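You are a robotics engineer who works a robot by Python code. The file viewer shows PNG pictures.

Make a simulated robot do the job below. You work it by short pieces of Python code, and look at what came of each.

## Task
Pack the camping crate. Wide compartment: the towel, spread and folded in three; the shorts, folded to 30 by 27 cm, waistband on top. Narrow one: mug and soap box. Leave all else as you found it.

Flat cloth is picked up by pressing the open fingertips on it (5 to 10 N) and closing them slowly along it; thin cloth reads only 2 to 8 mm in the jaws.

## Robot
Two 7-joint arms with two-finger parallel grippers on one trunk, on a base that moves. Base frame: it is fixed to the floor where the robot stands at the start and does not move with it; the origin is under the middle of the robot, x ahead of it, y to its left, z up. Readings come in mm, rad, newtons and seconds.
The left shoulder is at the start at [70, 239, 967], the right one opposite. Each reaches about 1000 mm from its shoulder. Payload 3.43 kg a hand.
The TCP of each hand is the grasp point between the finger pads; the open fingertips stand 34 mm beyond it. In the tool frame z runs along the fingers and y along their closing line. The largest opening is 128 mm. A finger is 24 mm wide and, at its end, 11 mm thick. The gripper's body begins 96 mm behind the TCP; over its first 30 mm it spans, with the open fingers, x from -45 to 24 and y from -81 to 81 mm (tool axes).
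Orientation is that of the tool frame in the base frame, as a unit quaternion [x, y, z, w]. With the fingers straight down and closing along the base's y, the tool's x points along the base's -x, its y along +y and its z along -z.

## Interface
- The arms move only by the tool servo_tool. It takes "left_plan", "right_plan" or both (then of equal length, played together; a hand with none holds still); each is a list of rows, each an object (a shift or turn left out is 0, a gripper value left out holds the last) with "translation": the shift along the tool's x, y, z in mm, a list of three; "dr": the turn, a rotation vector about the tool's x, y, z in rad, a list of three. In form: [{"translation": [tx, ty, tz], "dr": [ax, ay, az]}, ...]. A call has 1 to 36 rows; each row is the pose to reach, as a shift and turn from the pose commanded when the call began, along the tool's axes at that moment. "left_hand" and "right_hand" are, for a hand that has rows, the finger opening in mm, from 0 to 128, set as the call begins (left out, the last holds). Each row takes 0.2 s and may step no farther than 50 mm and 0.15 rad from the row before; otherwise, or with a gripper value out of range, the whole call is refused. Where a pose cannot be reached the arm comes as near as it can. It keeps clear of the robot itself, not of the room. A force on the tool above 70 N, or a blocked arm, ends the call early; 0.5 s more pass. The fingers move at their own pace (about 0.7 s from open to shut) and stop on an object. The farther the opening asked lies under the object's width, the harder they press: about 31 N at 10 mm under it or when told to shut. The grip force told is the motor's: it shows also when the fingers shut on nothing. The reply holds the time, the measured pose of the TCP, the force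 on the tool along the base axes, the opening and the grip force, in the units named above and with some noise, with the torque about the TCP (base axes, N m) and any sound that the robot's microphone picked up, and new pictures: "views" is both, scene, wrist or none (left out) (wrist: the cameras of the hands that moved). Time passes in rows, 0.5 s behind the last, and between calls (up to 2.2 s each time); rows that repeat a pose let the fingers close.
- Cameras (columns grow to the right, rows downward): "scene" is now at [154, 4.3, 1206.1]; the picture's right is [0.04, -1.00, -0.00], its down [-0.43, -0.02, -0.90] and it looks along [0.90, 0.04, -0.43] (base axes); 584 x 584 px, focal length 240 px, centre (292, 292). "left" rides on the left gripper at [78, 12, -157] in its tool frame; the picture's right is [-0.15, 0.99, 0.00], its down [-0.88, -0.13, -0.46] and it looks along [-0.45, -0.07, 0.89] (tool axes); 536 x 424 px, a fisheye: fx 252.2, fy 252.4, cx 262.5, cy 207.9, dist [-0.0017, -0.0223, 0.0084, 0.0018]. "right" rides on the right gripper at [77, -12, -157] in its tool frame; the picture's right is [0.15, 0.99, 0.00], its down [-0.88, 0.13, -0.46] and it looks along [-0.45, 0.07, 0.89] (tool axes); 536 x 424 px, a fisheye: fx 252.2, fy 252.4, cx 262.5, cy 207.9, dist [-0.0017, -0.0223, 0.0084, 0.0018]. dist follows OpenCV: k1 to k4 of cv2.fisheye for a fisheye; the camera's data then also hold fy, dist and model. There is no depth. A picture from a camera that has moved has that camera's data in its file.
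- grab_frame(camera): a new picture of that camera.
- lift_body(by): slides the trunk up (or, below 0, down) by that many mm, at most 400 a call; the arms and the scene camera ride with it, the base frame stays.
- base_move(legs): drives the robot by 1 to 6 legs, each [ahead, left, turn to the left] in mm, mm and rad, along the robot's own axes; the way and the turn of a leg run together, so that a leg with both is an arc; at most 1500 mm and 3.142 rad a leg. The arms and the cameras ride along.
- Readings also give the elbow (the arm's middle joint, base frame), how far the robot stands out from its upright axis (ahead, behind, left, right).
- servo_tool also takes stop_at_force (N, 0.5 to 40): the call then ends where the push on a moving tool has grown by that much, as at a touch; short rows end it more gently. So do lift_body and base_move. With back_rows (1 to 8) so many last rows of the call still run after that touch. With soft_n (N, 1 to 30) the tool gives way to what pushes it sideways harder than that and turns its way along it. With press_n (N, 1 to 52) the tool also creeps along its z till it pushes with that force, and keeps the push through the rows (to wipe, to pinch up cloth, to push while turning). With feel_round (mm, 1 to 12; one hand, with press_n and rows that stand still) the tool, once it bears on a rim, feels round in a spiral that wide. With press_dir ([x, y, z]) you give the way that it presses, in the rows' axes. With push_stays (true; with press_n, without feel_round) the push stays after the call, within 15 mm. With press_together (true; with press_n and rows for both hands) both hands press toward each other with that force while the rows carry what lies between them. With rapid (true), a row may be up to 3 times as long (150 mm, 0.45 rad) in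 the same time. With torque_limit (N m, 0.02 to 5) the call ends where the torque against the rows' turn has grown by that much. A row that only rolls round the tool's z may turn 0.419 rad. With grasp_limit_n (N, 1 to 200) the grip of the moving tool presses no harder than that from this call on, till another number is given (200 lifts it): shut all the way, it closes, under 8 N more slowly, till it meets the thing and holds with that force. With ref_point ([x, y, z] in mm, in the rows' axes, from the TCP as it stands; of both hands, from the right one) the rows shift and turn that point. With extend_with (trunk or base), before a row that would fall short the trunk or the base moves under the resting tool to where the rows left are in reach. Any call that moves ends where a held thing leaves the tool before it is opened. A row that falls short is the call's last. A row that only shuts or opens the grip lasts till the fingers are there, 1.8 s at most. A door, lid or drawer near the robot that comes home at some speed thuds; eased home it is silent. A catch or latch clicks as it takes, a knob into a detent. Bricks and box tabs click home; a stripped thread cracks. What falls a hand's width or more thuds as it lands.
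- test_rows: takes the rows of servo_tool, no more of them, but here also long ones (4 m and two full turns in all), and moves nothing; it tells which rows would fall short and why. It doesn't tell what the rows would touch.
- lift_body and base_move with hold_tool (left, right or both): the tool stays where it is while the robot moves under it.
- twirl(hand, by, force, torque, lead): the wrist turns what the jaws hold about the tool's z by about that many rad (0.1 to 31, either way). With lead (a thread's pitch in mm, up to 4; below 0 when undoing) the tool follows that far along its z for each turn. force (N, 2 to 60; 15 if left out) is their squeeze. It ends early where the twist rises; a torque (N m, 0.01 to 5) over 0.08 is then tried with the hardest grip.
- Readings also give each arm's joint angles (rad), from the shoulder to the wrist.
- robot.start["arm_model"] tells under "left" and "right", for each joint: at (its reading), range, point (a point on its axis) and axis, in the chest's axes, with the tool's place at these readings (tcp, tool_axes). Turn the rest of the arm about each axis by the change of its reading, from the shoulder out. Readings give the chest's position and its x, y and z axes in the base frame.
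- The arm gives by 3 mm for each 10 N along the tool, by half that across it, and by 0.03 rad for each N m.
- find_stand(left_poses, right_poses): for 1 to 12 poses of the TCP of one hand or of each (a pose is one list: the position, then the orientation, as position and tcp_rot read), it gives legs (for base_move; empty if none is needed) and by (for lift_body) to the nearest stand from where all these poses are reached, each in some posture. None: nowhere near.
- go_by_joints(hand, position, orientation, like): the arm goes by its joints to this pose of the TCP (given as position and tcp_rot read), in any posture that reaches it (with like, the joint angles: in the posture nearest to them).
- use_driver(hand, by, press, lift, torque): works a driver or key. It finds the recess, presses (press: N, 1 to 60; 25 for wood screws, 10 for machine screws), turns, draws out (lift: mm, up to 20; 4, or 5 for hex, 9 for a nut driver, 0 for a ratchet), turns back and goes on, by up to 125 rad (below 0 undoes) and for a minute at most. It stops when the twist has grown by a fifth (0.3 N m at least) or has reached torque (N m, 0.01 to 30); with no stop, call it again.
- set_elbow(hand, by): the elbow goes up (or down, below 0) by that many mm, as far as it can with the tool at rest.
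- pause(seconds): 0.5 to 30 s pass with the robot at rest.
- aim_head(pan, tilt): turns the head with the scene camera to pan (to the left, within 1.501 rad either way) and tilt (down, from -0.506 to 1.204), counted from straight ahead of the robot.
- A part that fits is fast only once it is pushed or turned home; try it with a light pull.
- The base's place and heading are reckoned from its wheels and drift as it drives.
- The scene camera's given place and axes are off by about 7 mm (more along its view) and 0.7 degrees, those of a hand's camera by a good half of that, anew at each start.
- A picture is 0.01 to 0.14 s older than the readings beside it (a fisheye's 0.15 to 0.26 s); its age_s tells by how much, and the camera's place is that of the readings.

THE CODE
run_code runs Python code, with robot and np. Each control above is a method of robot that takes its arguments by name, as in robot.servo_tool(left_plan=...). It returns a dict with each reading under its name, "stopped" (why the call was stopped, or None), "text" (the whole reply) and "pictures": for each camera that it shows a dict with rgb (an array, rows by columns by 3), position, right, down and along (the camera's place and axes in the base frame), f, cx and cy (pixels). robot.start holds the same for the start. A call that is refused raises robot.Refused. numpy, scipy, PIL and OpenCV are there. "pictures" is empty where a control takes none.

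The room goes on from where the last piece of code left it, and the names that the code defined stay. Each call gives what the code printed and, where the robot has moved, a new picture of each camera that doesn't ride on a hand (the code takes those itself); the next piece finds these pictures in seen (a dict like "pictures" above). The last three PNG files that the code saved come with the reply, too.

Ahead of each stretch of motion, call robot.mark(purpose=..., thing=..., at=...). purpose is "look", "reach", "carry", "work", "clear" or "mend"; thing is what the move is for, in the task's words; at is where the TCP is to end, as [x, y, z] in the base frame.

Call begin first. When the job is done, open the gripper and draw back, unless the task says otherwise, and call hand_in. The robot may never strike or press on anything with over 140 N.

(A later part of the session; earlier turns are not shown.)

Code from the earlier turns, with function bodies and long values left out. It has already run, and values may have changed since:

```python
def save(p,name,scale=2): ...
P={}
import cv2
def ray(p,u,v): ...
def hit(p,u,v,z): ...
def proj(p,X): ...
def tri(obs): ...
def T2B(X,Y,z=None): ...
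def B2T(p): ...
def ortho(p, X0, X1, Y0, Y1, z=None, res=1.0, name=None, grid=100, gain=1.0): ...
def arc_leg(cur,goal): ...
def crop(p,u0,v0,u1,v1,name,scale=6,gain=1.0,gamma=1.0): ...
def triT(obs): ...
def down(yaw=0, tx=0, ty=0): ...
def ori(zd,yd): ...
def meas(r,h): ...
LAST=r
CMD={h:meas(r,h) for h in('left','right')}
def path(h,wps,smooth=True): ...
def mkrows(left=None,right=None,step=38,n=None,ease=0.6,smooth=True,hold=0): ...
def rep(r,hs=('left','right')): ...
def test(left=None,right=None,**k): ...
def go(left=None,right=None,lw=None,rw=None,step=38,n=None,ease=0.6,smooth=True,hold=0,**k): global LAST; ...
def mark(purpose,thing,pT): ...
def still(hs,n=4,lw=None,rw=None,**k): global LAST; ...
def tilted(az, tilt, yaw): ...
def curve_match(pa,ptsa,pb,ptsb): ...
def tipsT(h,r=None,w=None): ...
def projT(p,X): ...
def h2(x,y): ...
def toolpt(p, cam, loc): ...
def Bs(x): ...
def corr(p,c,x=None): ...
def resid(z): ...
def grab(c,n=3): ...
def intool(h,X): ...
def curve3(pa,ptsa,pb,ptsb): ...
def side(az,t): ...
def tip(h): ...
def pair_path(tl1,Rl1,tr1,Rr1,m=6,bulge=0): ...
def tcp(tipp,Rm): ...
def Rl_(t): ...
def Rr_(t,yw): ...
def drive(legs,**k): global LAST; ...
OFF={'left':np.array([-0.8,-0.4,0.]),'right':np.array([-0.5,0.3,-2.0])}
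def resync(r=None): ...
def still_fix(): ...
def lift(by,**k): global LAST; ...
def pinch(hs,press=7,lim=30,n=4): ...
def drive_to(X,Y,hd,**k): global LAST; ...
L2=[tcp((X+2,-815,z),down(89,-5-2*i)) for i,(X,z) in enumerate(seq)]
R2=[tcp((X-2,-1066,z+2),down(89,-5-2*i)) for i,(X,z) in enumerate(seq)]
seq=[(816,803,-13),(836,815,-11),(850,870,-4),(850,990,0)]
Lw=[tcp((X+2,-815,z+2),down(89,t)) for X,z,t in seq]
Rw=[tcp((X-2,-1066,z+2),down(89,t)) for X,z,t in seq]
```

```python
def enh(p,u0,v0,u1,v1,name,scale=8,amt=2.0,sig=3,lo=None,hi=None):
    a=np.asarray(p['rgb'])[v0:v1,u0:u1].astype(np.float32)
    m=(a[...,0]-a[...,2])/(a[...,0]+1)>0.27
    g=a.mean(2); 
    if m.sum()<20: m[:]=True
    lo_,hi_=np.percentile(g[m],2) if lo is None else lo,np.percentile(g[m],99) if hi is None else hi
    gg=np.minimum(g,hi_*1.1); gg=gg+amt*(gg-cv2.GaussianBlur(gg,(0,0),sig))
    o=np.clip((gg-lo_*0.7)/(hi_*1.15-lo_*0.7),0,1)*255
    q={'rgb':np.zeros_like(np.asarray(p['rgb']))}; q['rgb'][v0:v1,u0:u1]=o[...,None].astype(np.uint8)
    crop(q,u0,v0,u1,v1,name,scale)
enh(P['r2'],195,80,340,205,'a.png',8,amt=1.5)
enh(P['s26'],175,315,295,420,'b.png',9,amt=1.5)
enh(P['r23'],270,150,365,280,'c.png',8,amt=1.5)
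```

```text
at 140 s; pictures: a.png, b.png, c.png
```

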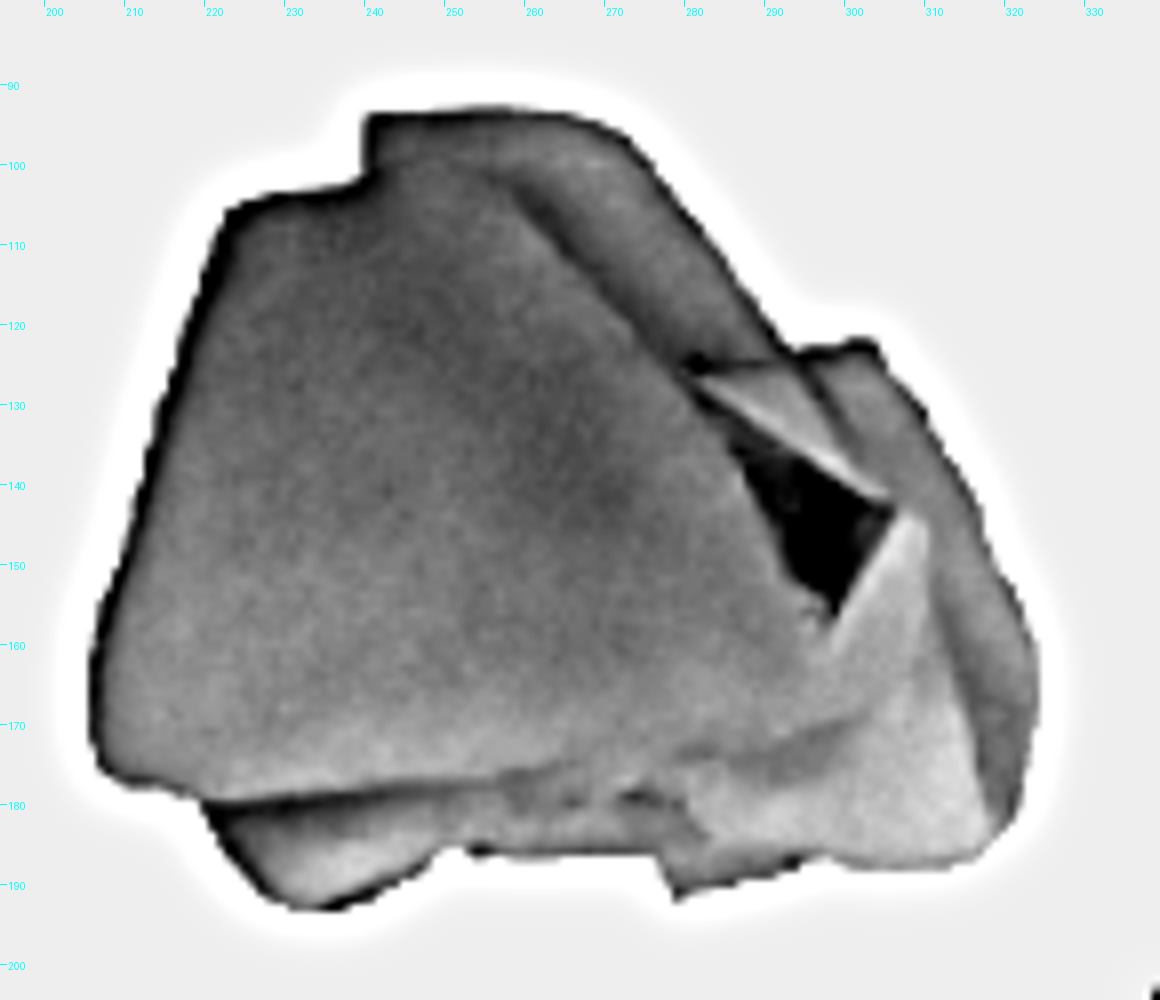

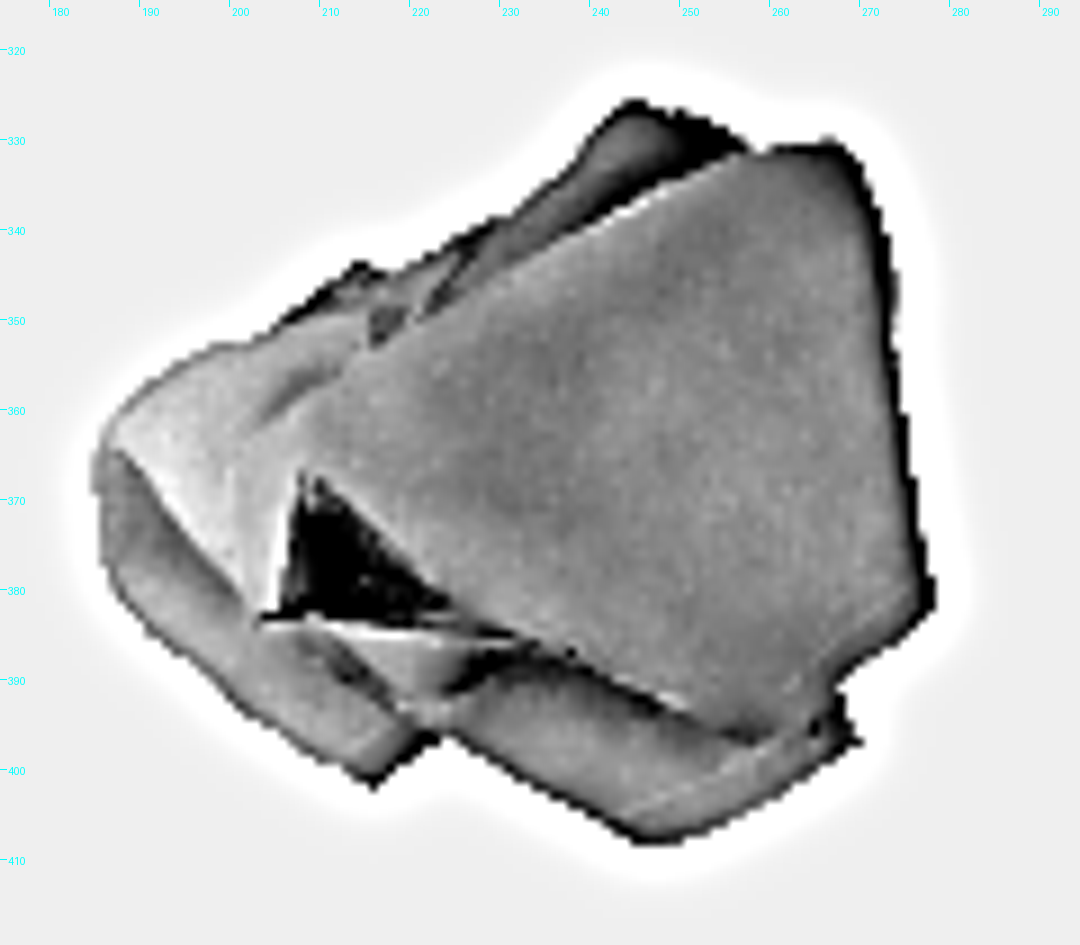

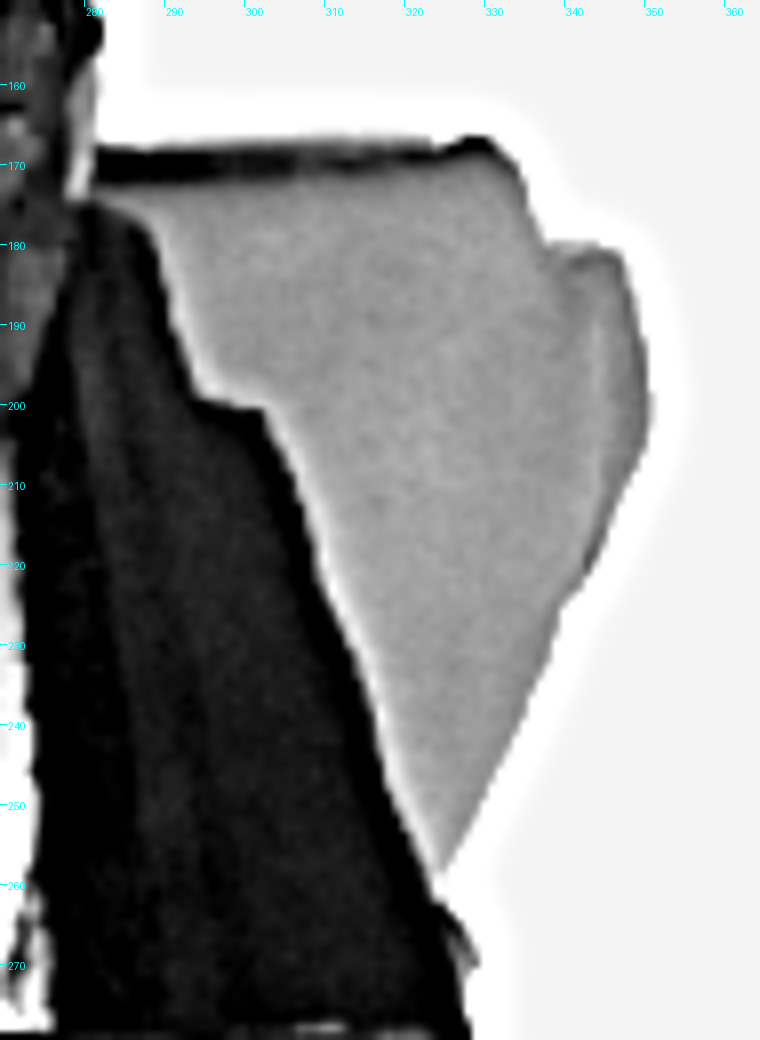

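```python
mark('reach','shorts',(850,-410,1024))
r=drive_to(305,-160,0)
P['l27']=grab('left',6); P['r27']=grab('right',6); P['s27']=grab('scene',4)
save(P['l27'],'a.png'); save(P['r27'],'b.png')
```

```text
left T [ 842.9 -382.9 1023.7] err [-2.8 -0.3 -2. ] 0.006 F [-0.3 -0.1 -0.1] w 39.7 gf 0.2 q [ 1.69 -0.27 -1.87  1.25 -1.36  1.3   0.24] elb [ 773.  -59. 1348.]
right T [ 927.8 -618.3 1023.7] err [-2.1  0.9 -1.8] 0.009 F [ 0.   0.1 -0.3] w 39.9 gf 0.0 q [ 1.36  1.05 -1.38  1.56  1.46 -1.58 -1.4 ] elb [ 611. -749. 1265.]
t 142.9 stopped None [] chest [ 307. -160. 1309.]
robot T [ 299. -157.    0.] 0.1
at 143 s; pictures: scene, a.png, b.png
```

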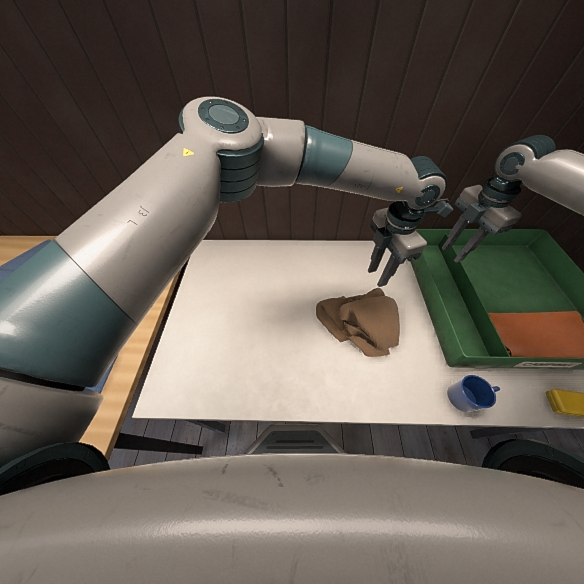

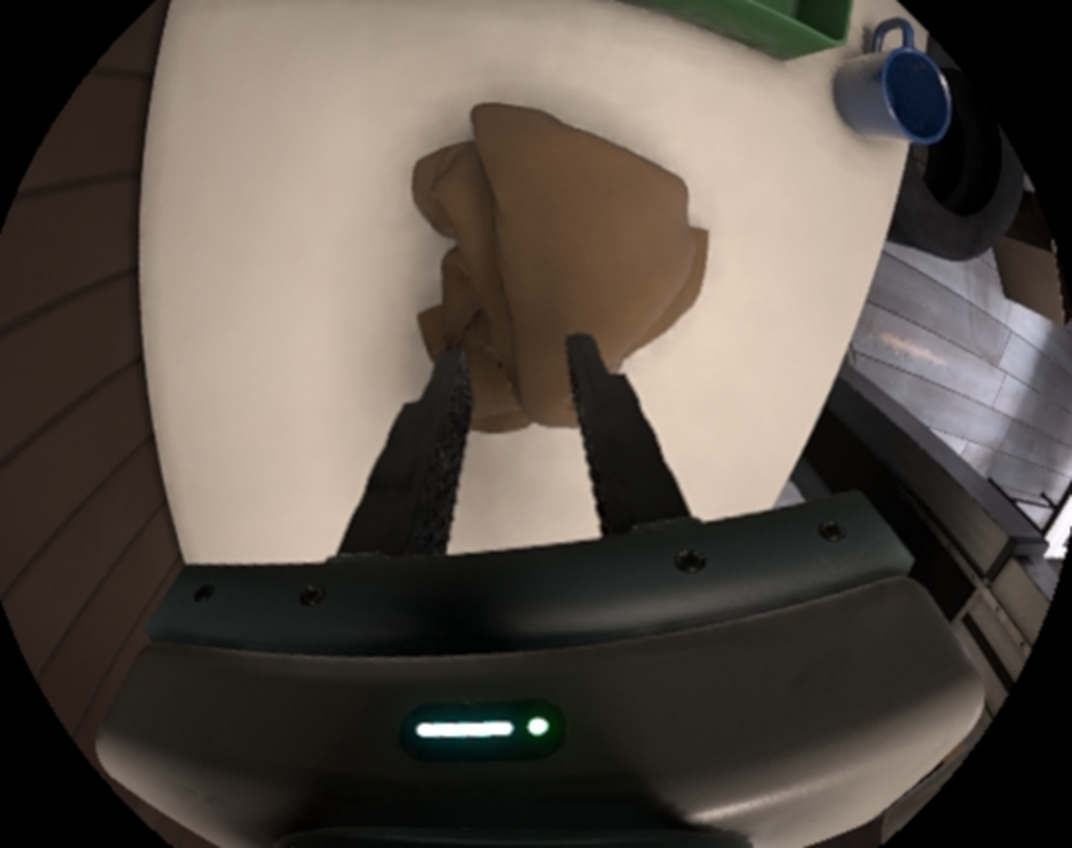

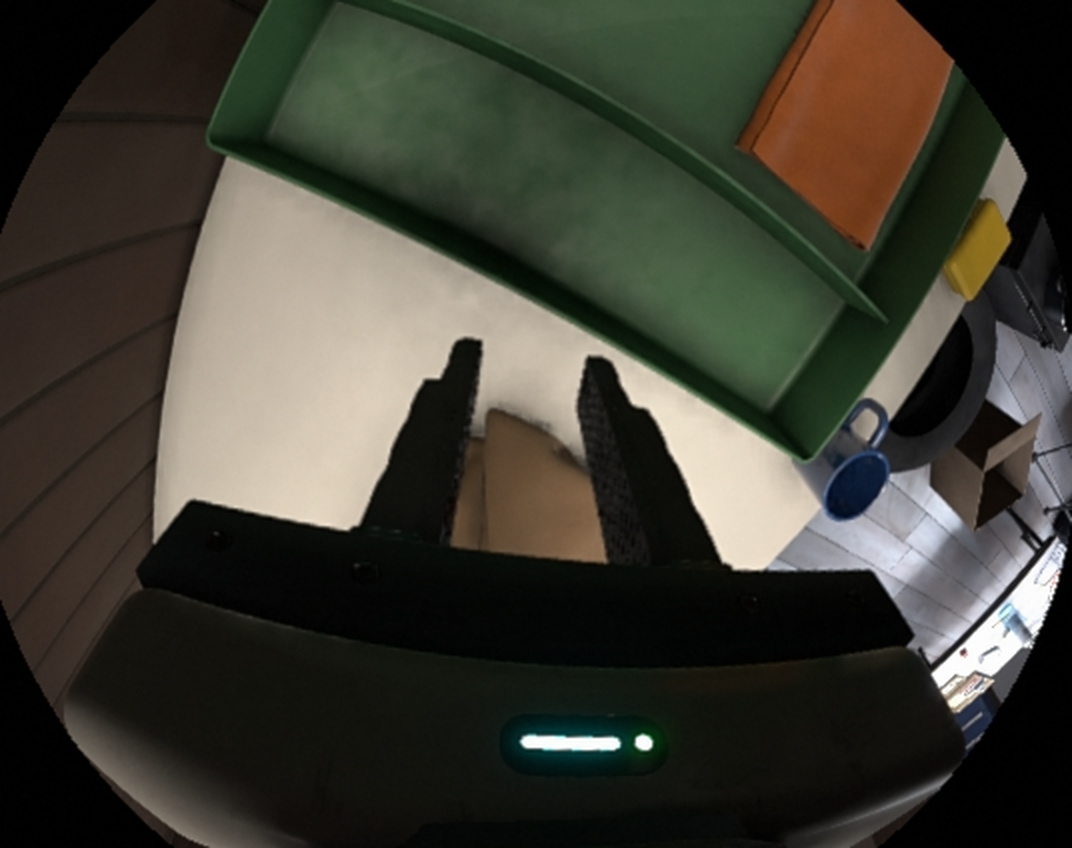

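```python
P['l27']=grab('left',12); P['s27']=grab('scene',10)
crop(P['l27'],195,40,365,225,'a.png',6,gain=2.0,gamma=0.9)
crop(P['s27'],305,280,410,365,'b.png',10,gain=1.7,gamma=0.9)
enh(P['l27'],195,40,365,225,'c.png',6,amt=1.5,lo=50,hi=105)
```

```text
at 143 s; pictures: a.png, b.png, c.png
```

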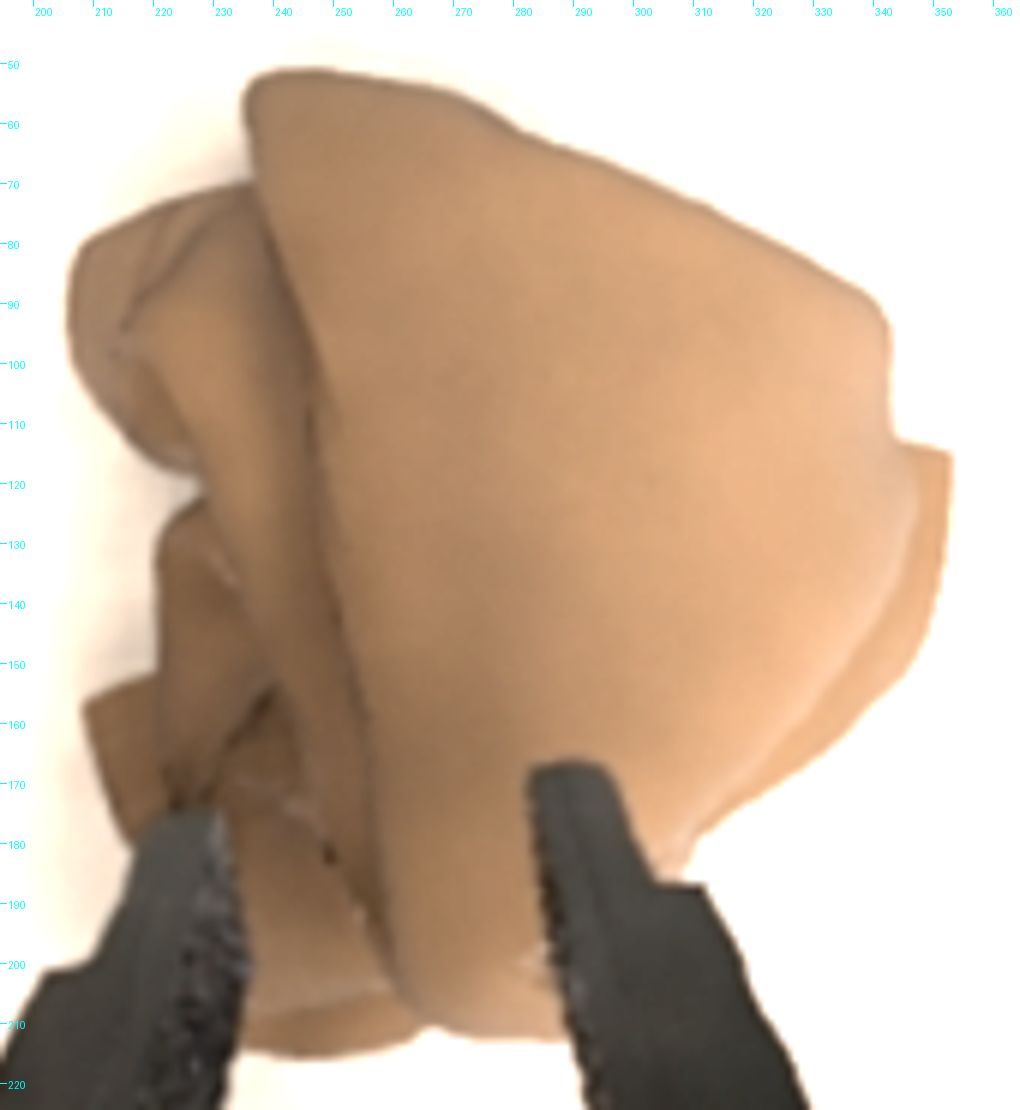

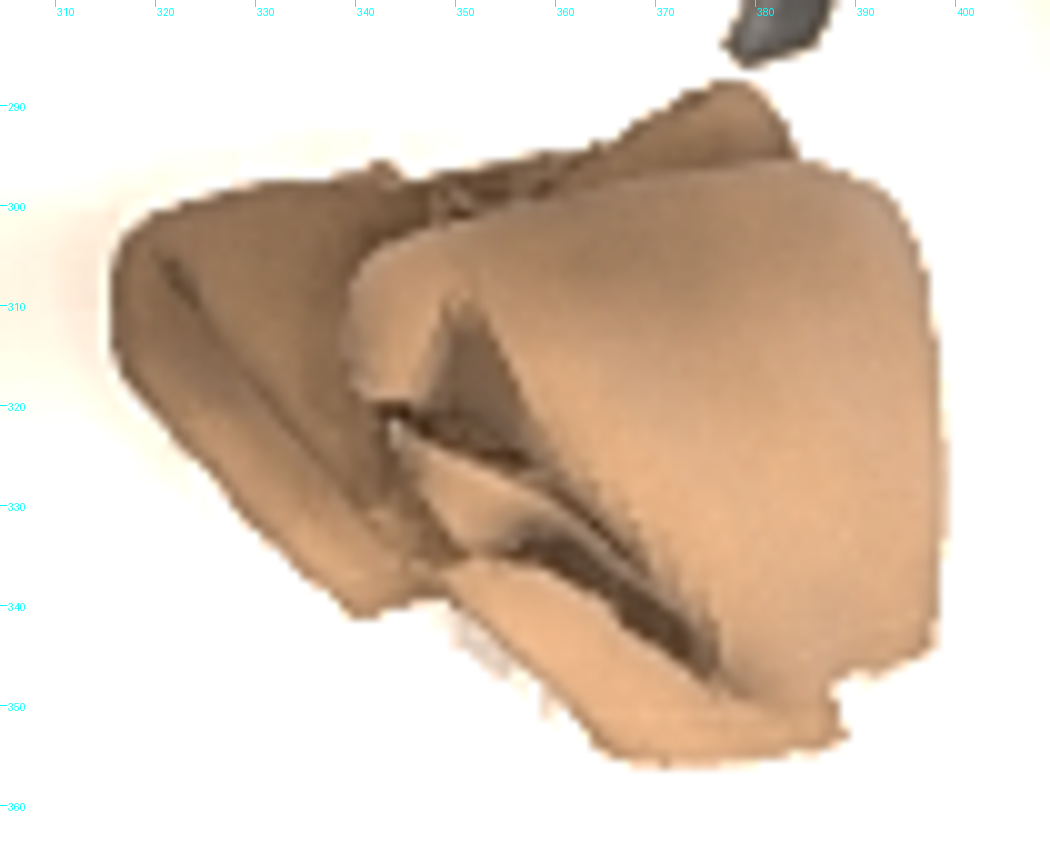

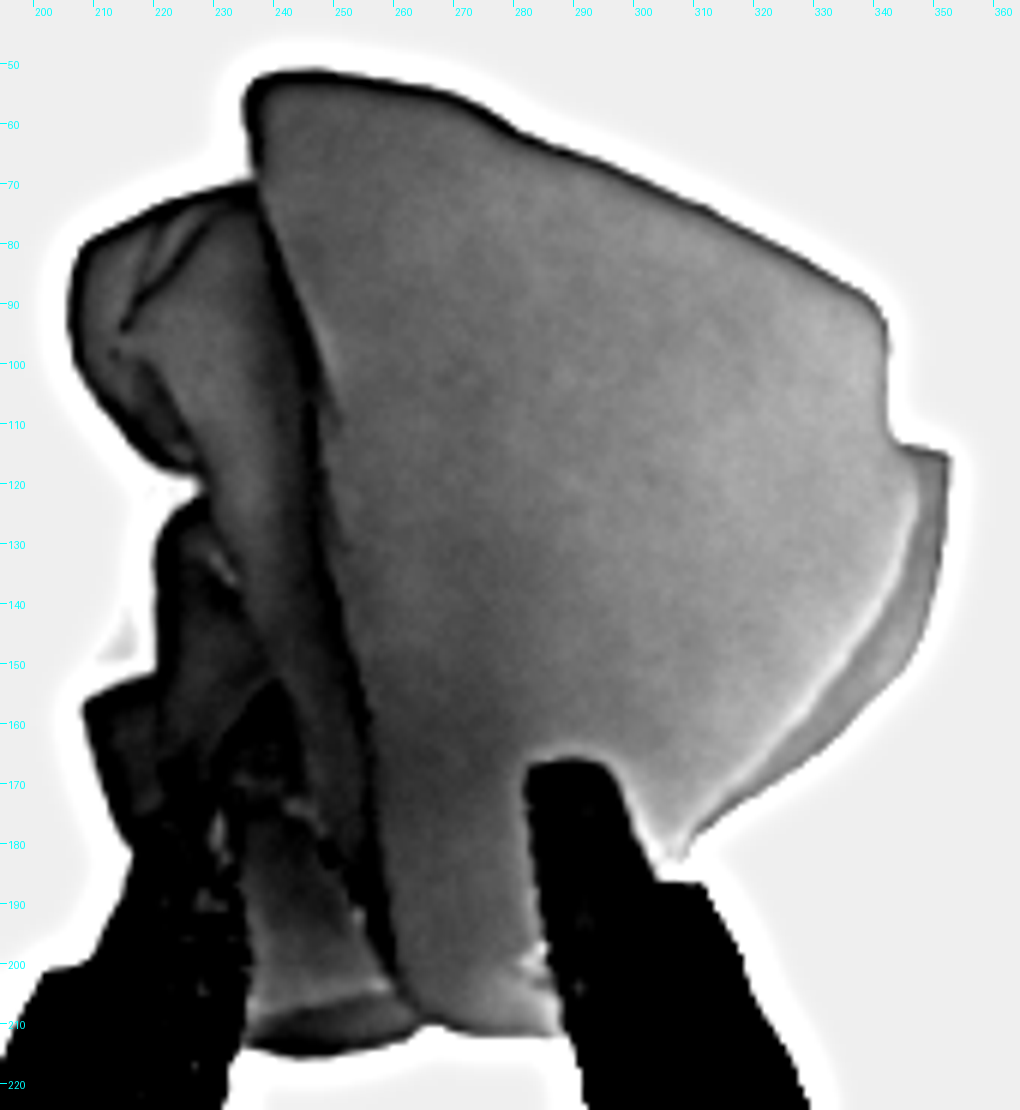

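```python
S,L=P['s27'],P['l27']
print('far corner',triT([(S,342.5,295.5),(L,208,157)]))
print('hem R',triT([(S,398,344),(L,341.5,91)]))
print('hem mid',triT([(S,389.3,353),(L,353,115)]))
print('top far right',triT([(S,392,297.5),(L,236,53)]))
print('near left',B2T(hit(S,340.5,341,790)))
Lw=[((975,-320,915),down(170,-8,0))]
Rw=[((800,-560,1000),down(70)),((715,-505,925),down(45))]
test(Lw,Rw)
```

```text
far corner (array([ 919.4, -334.6,  785.8]), [0.1, 0.1])
hem R (array([ 732.2, -483.8,  788. ]), [1.4, 1.4])
hem mid (array([ 703.5, -450.9,  786.5]), [0.8, 0.8])
top far right (array([ 900.3, -504.3,  798. ]), [0.5, 0.5])
near left [ 742.617 -305.584  790.   ]
11 rows: every row is in reach
at 143 s; pictures: scene
```

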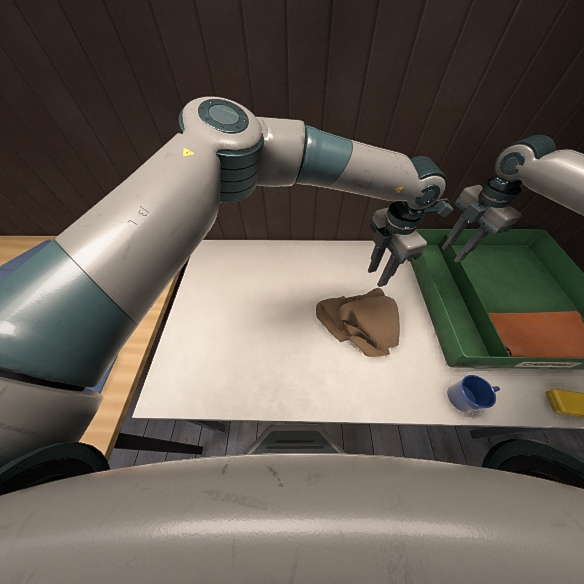

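```python
Lw=[((945,-330,905),down(170,-8,0))]
mark('reach','shorts corners',(945,-330,905))
r=go(Lw,Rw,lw=55,rw=60)
P['l28']=grab('left',8); P['r28']=grab('right',8)
crop(P['l28'],120,100,420,290,'a.png',4,gain=2.0,gamma=0.9)
crop(P['r28'],130,100,430,290,'b.png',4,gain=1.8,gamma=0.9)
```

```text
left T [ 942.2 -329.3  903.4] err [-2.8  0.7 -1.6] 0.005 F [-0.3 -0.2  0. ] w 54.6 gf 0.0 q [ 1.43 -0.33 -1.97  0.64 -1.25  1.33  0.76] elb [ 760.  -81. 1240.]
right T [ 711.1 -505.5  922.7] err [-3.9 -0.5 -2.3] 0.011 F [-0.  -0.1  0.2] w 60.1 gf 0.0 q [ 1.06  1.22 -1.46  2.31  1.18 -1.42  0.32] elb [ 532. -784. 1225.]
t 145.7 stopped None ["left joints allow a turn about the tool's z of: [3.665, -2.269]", "right joints allow a turn about the tool's z of: [2.793, -3.316]"] chest [ 306. -159. 1308.]
at 146 s; pictures: scene, a.png, b.png
```

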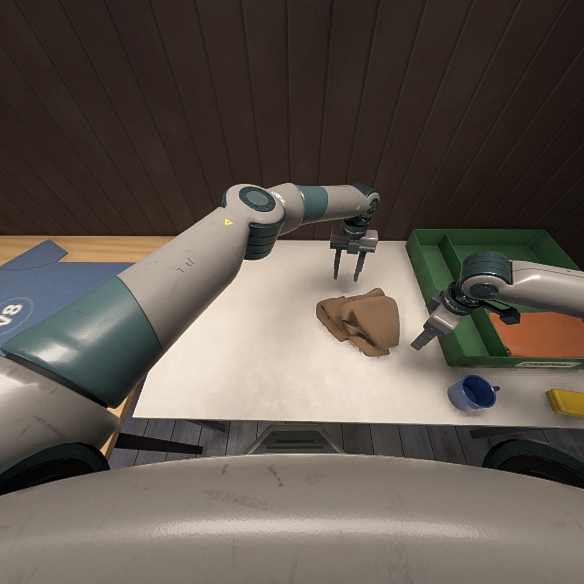

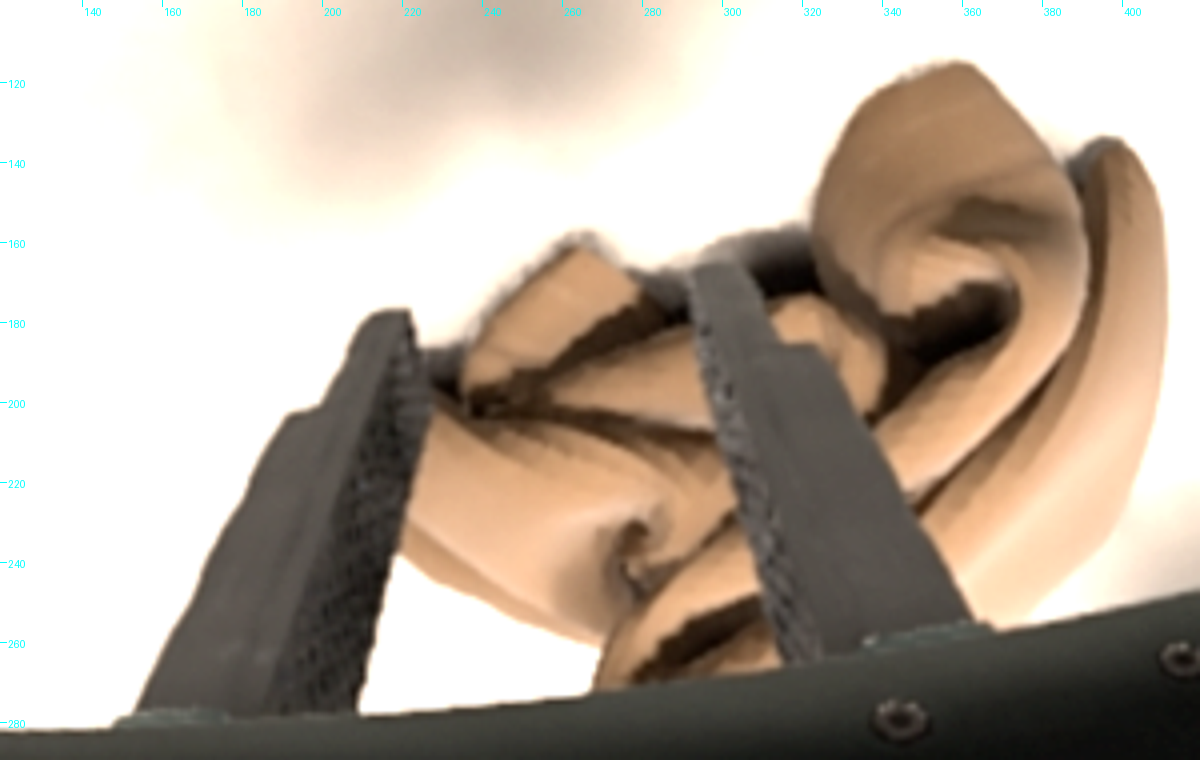

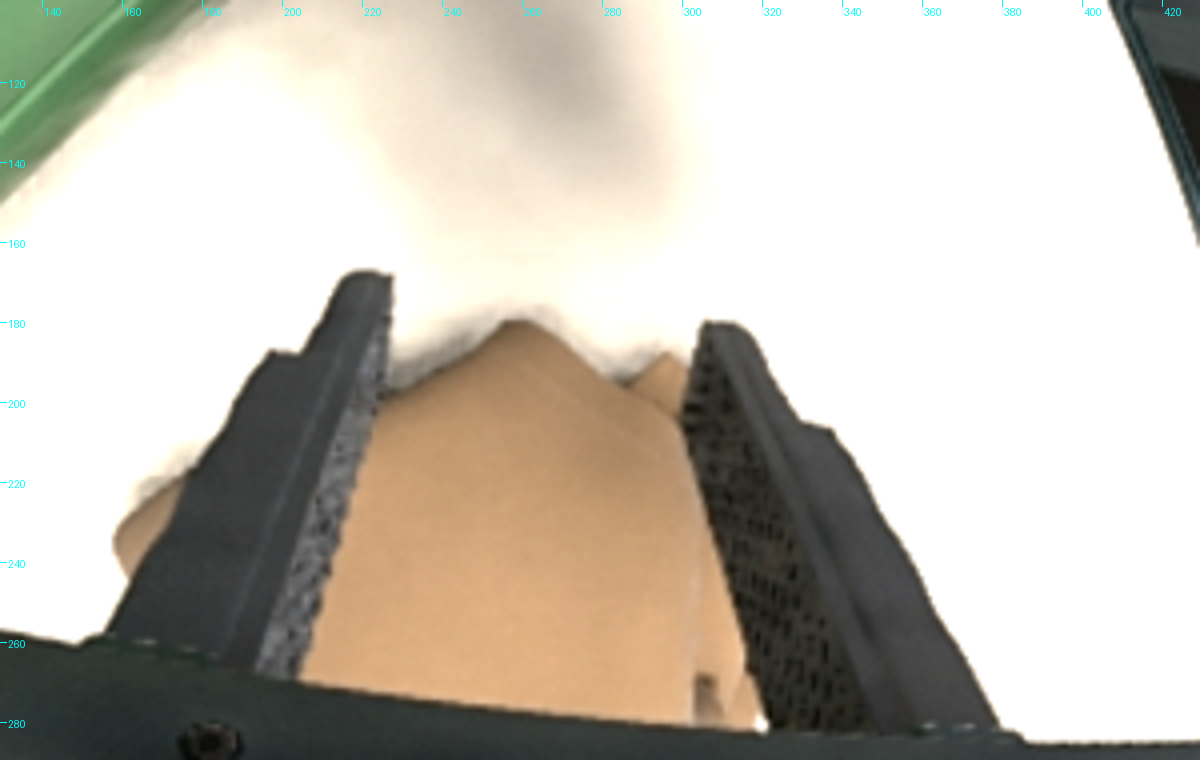

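```python
P['l28']=grab('left',16); P['r28']=grab('right',16)
crop(P['l28'],215,140,305,220,'a.png',12,gain=1.9,gamma=1.3)
crop(P['l28'],305,105,420,225,'b.png',9,gain=1.9,gamma=1.2)
enh(P['r28'],215,170,320,270,'c.png',10,amt=2.0,lo=75,hi=115)
```

```text
at 146 s; pictures: a.png, b.png, c.png
```

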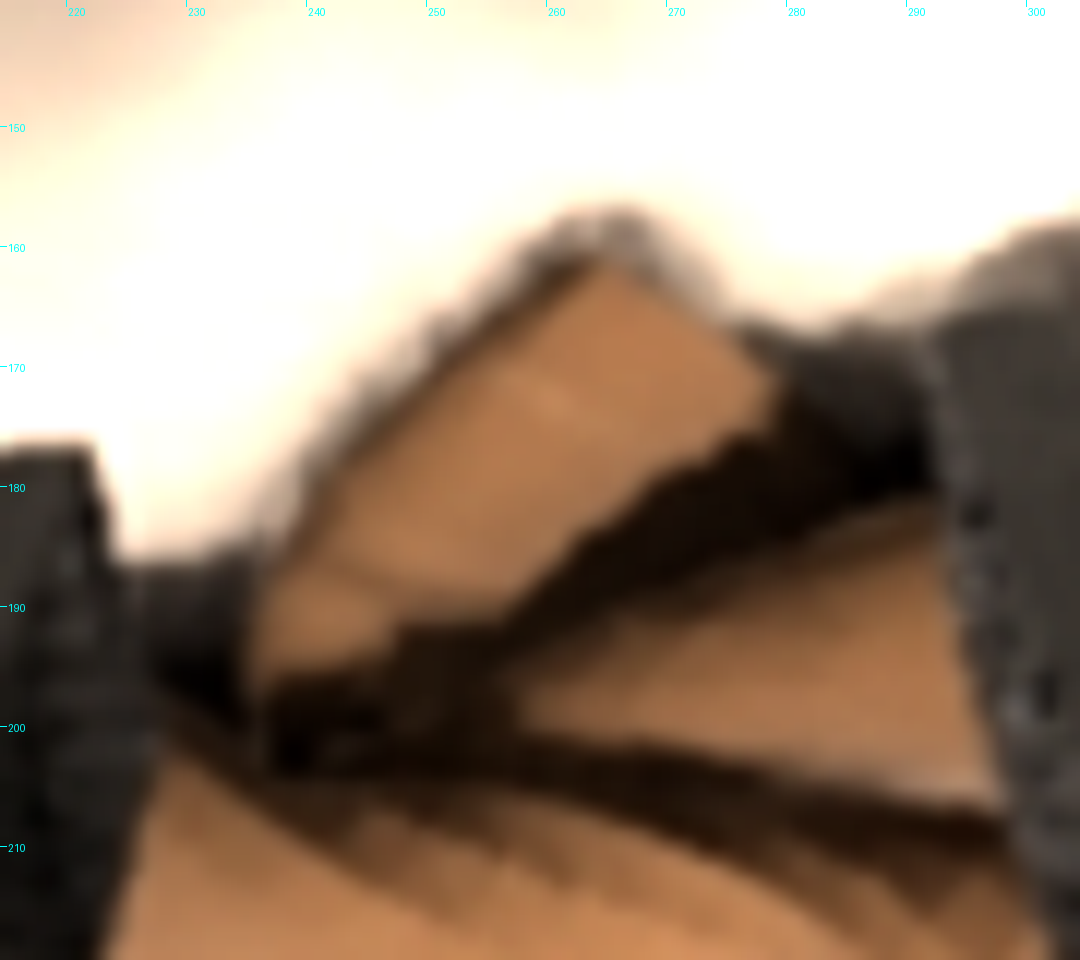

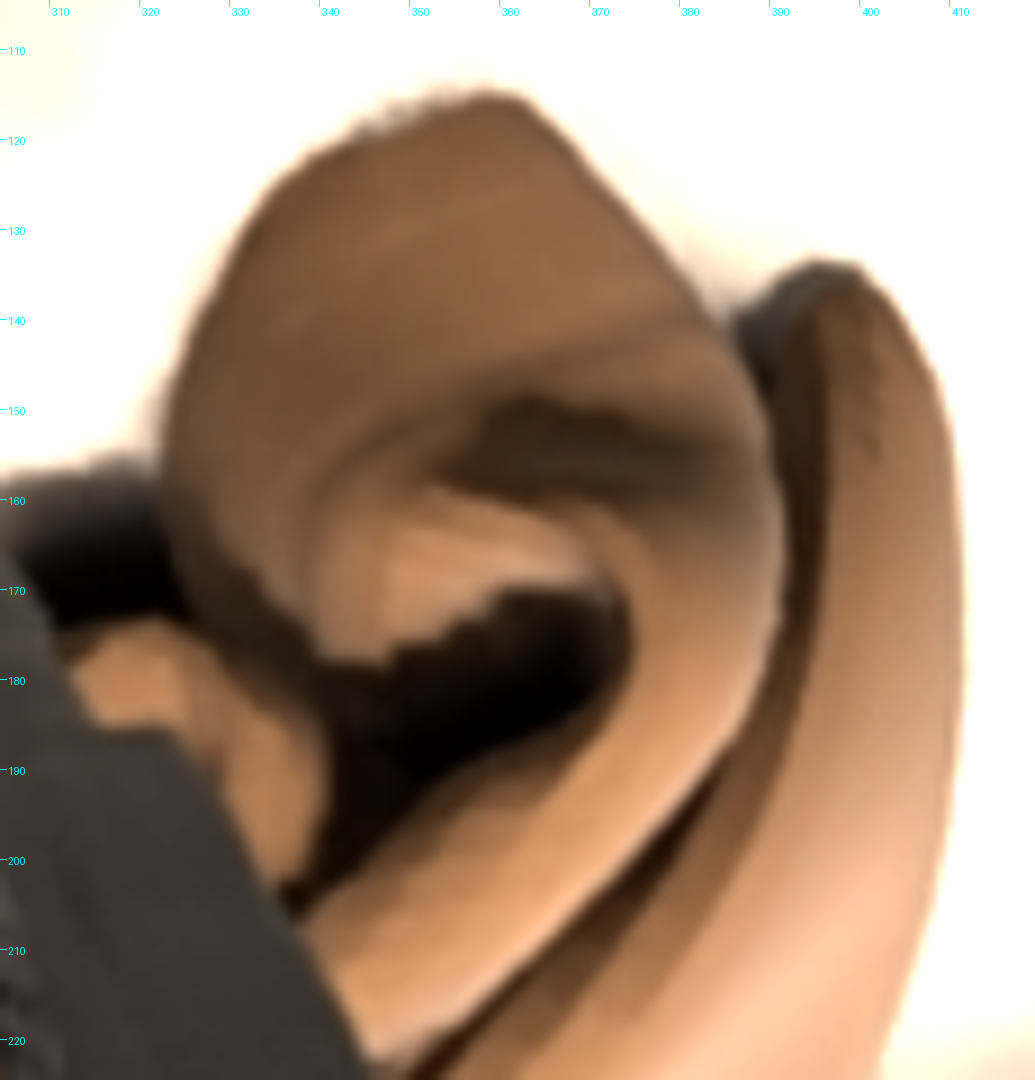

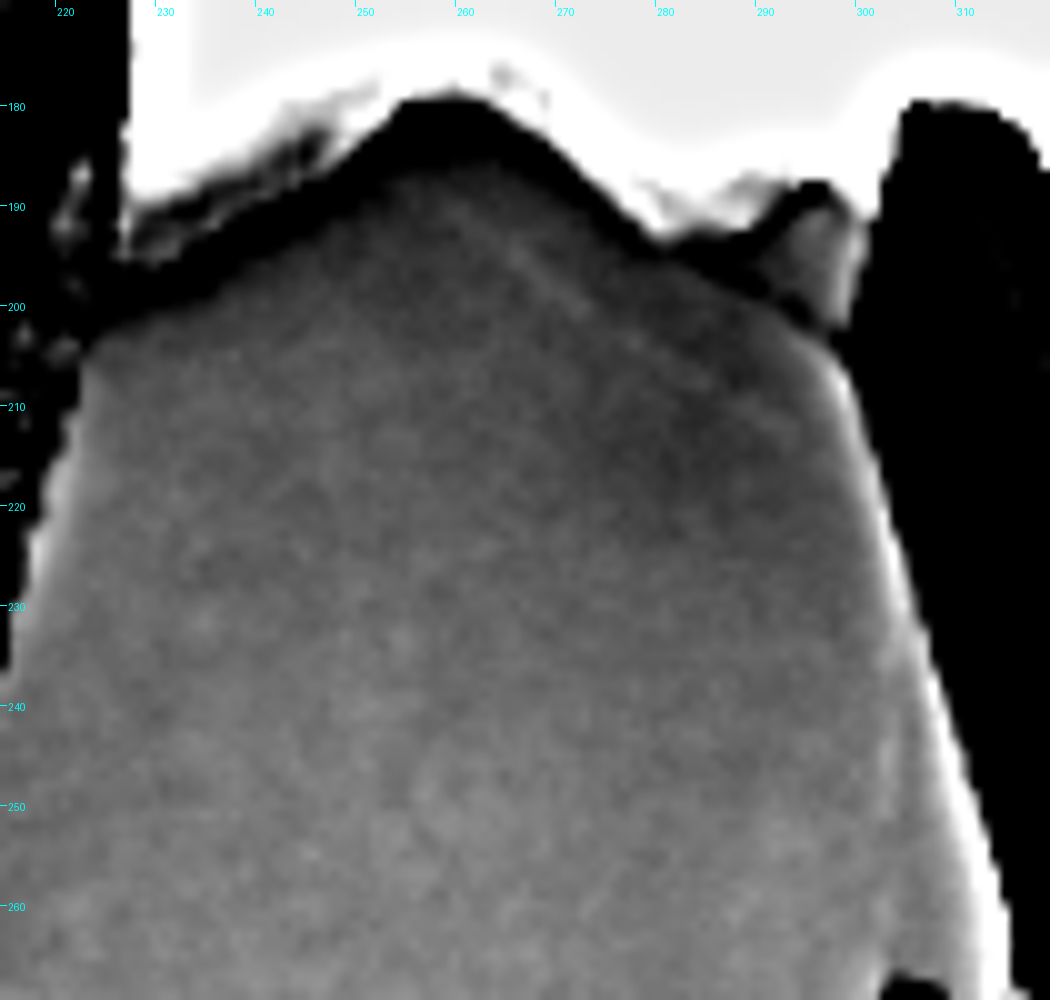

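```python
L=P['l28']
for n,uv in [('tip',(264.5,160.5)),('waist edge',(280,172)),('side 40',(240,185)),('side',(235.5,196)),('stitch',(256,170)),('seam',(242,187))]: print(n,B2T(hit(L,*uv,786)).round(1))
print(triT([(P['l27'],208,157),(L,264.5,160.5)]))
print('overhang',triT([(P['l27'],221,130),(L,318,174)]))
ortho(L,820,1000,-450,-230,z=786,res=0.25,name='a.png',grid=20,gain=1.7);
ortho(P['l27'],820,1000,-450,-230,z=786,res=0.25,name='b.png',grid=20,gain=2.2);
```

```text
tip [ 918.9 -334.6  786. ]
waist edge [ 899.1 -347.2  786. ]
side 40 [ 898.3 -297.4  786. ]
side [ 885.7 -286.8  786. ]
stitch [ 910.7 -321.7  786. ]
seam [ 894.9 -298.7  786. ]
(array([ 919.2, -334.8,  786.4]), [0.1, 0.1])
overhang (array([ 899.9, -387.2,  815.5]), [1.2, 1.2])
at 146 s; pictures: a.png, b.png
```

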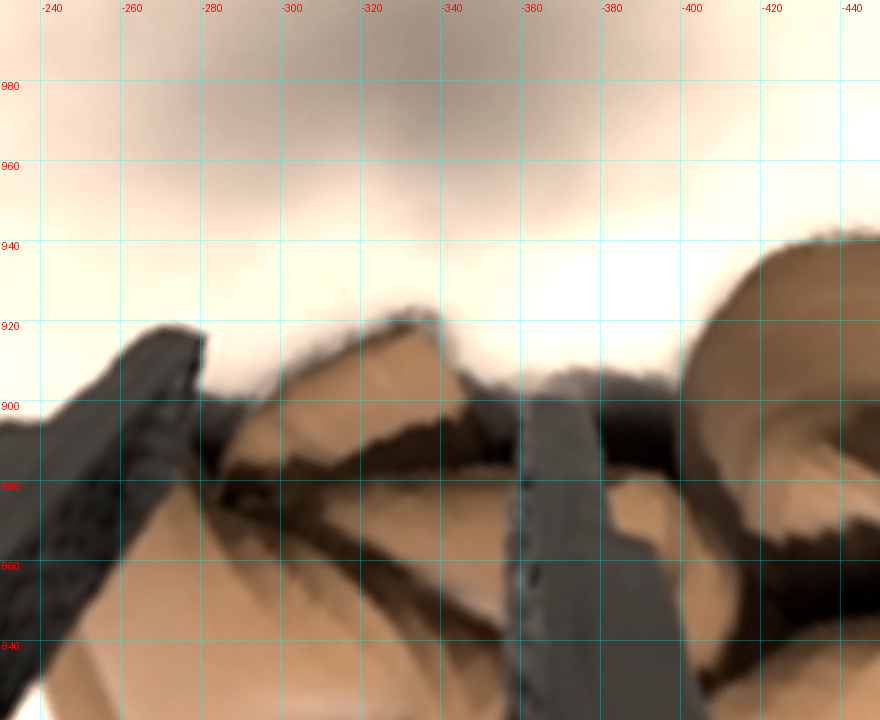

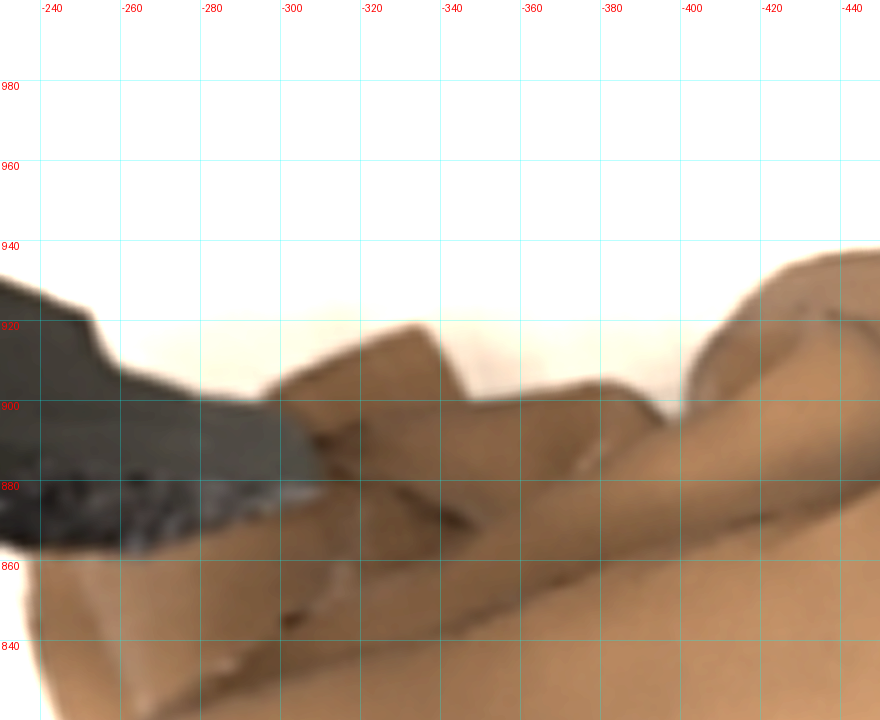

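```python
OFF['left']=np.array([-2.6,0.6,-1.6]); OFF['right']=np.array([-2.5,0.3,-2.2])
Rg=down(190,0,5)
c=np.array([907.,-327,789])-OFF['left']
Lw=[tcp(c+[10,0,28],Rg),tcp(c+[2,0,6],Rg),tcp(c,Rg)]
test(Lw,step=18)
mark('reach','waistband corner of the shorts',Lw[-1][0])
r=go(Lw,step=18,lw=46)
r=still(['left'],n=4,press_n=7)
P['l29']=grab('left',4); crop(P['l29'],160,110,380,280,'a.png',5,gain=1.9,gamma=0.9)
```

```text
10 rows: every row is in reach
left T [ 906.5 -329.8  822.8] err [-3.1  0.8 -1.7] 0.009 F [0.5 0.2 0.6] w 45.8 gf 0.1 q [ 1.34 -0.34 -2.06  0.81 -1.49  1.2   1.36] elb [ 752.  -82. 1203.]
t 148.1 stopped None ["left joints allow a turn about the tool's z of: [4.189, -1.571]"] chest [ 306. -159. 1309.]
left T [ 906.9 -328.9  816.8] err [-2.7  1.6 -7.7] 0.005 F [-1.7  1.2  8.8] w 45.4 gf 0.0 q [ 1.32 -0.34 -2.06  0.79 -1.49  1.2   1.34] elb [ 750.  -82. 1197.]
t 149.5 stopped None ["left joints allow a turn about the tool's z of: [4.189, -1.571]"] chest [ 305. -158. 1309.]
at 150 s; pictures: scene, a.png
```

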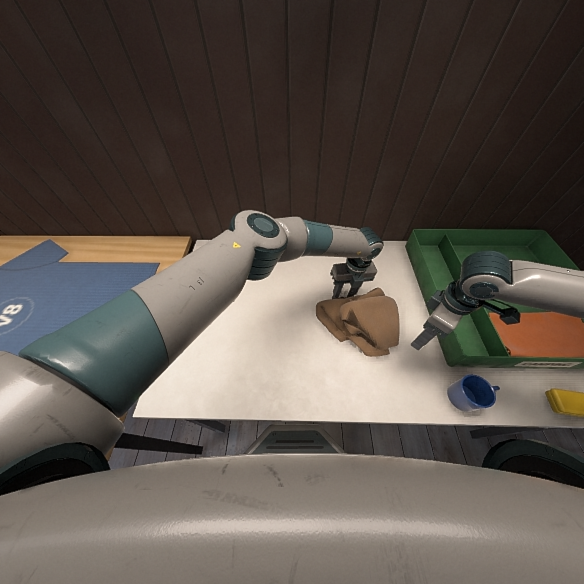

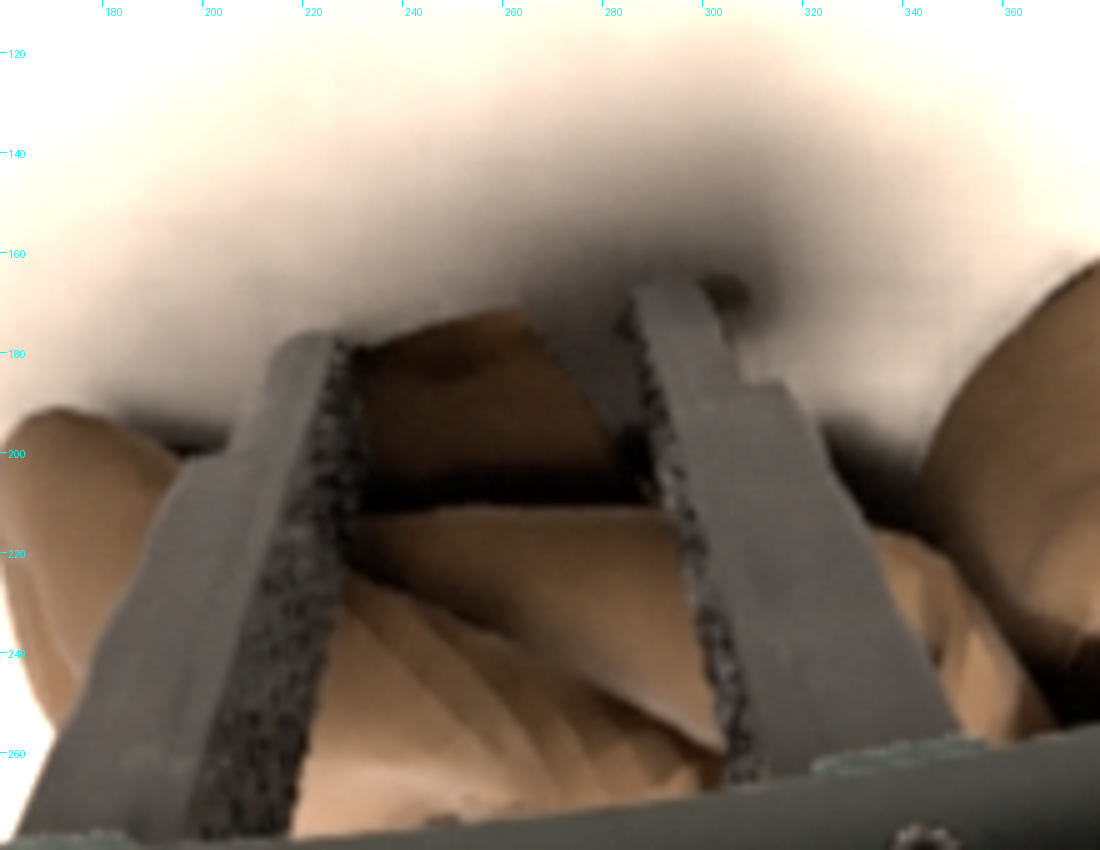

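```python
mark('work','pinch the waistband corner',CMD['left'][0])
r=still(['left'],n=5,press_n=7,lw=0,grasp_limit_n=30)
def fix(h):
    p,Rm=meas(LAST,h); CMD[h]=(np.r_[CMD[h][0][:2],p[2]-OFF[h][2]-0.3*max(0,LAST[h+'_force'][2])],CMD[h][1])
fix('left')
P['l29']=grab('left',4); crop(P['l29'],160,110,380,280,'a.png',5,gain=1.9,gamma=0.9)
```

```text
left T [ 906.7 -328.3  816.6] err [-2.9  2.2 -0.2] 0.009 F [-1.1  0.8  6.2] w 8.8 gf 25.4 q [ 1.32 -0.34 -2.06  0.78 -1.49  1.2   1.34] elb [ 750.  -83. 1197.]
t 151.5 stopped None ["left joints allow a turn about the tool's z of: [4.189, -1.571]"] chest [ 305. -159. 1309.]
at 152 s; pictures: scene, a.png
```

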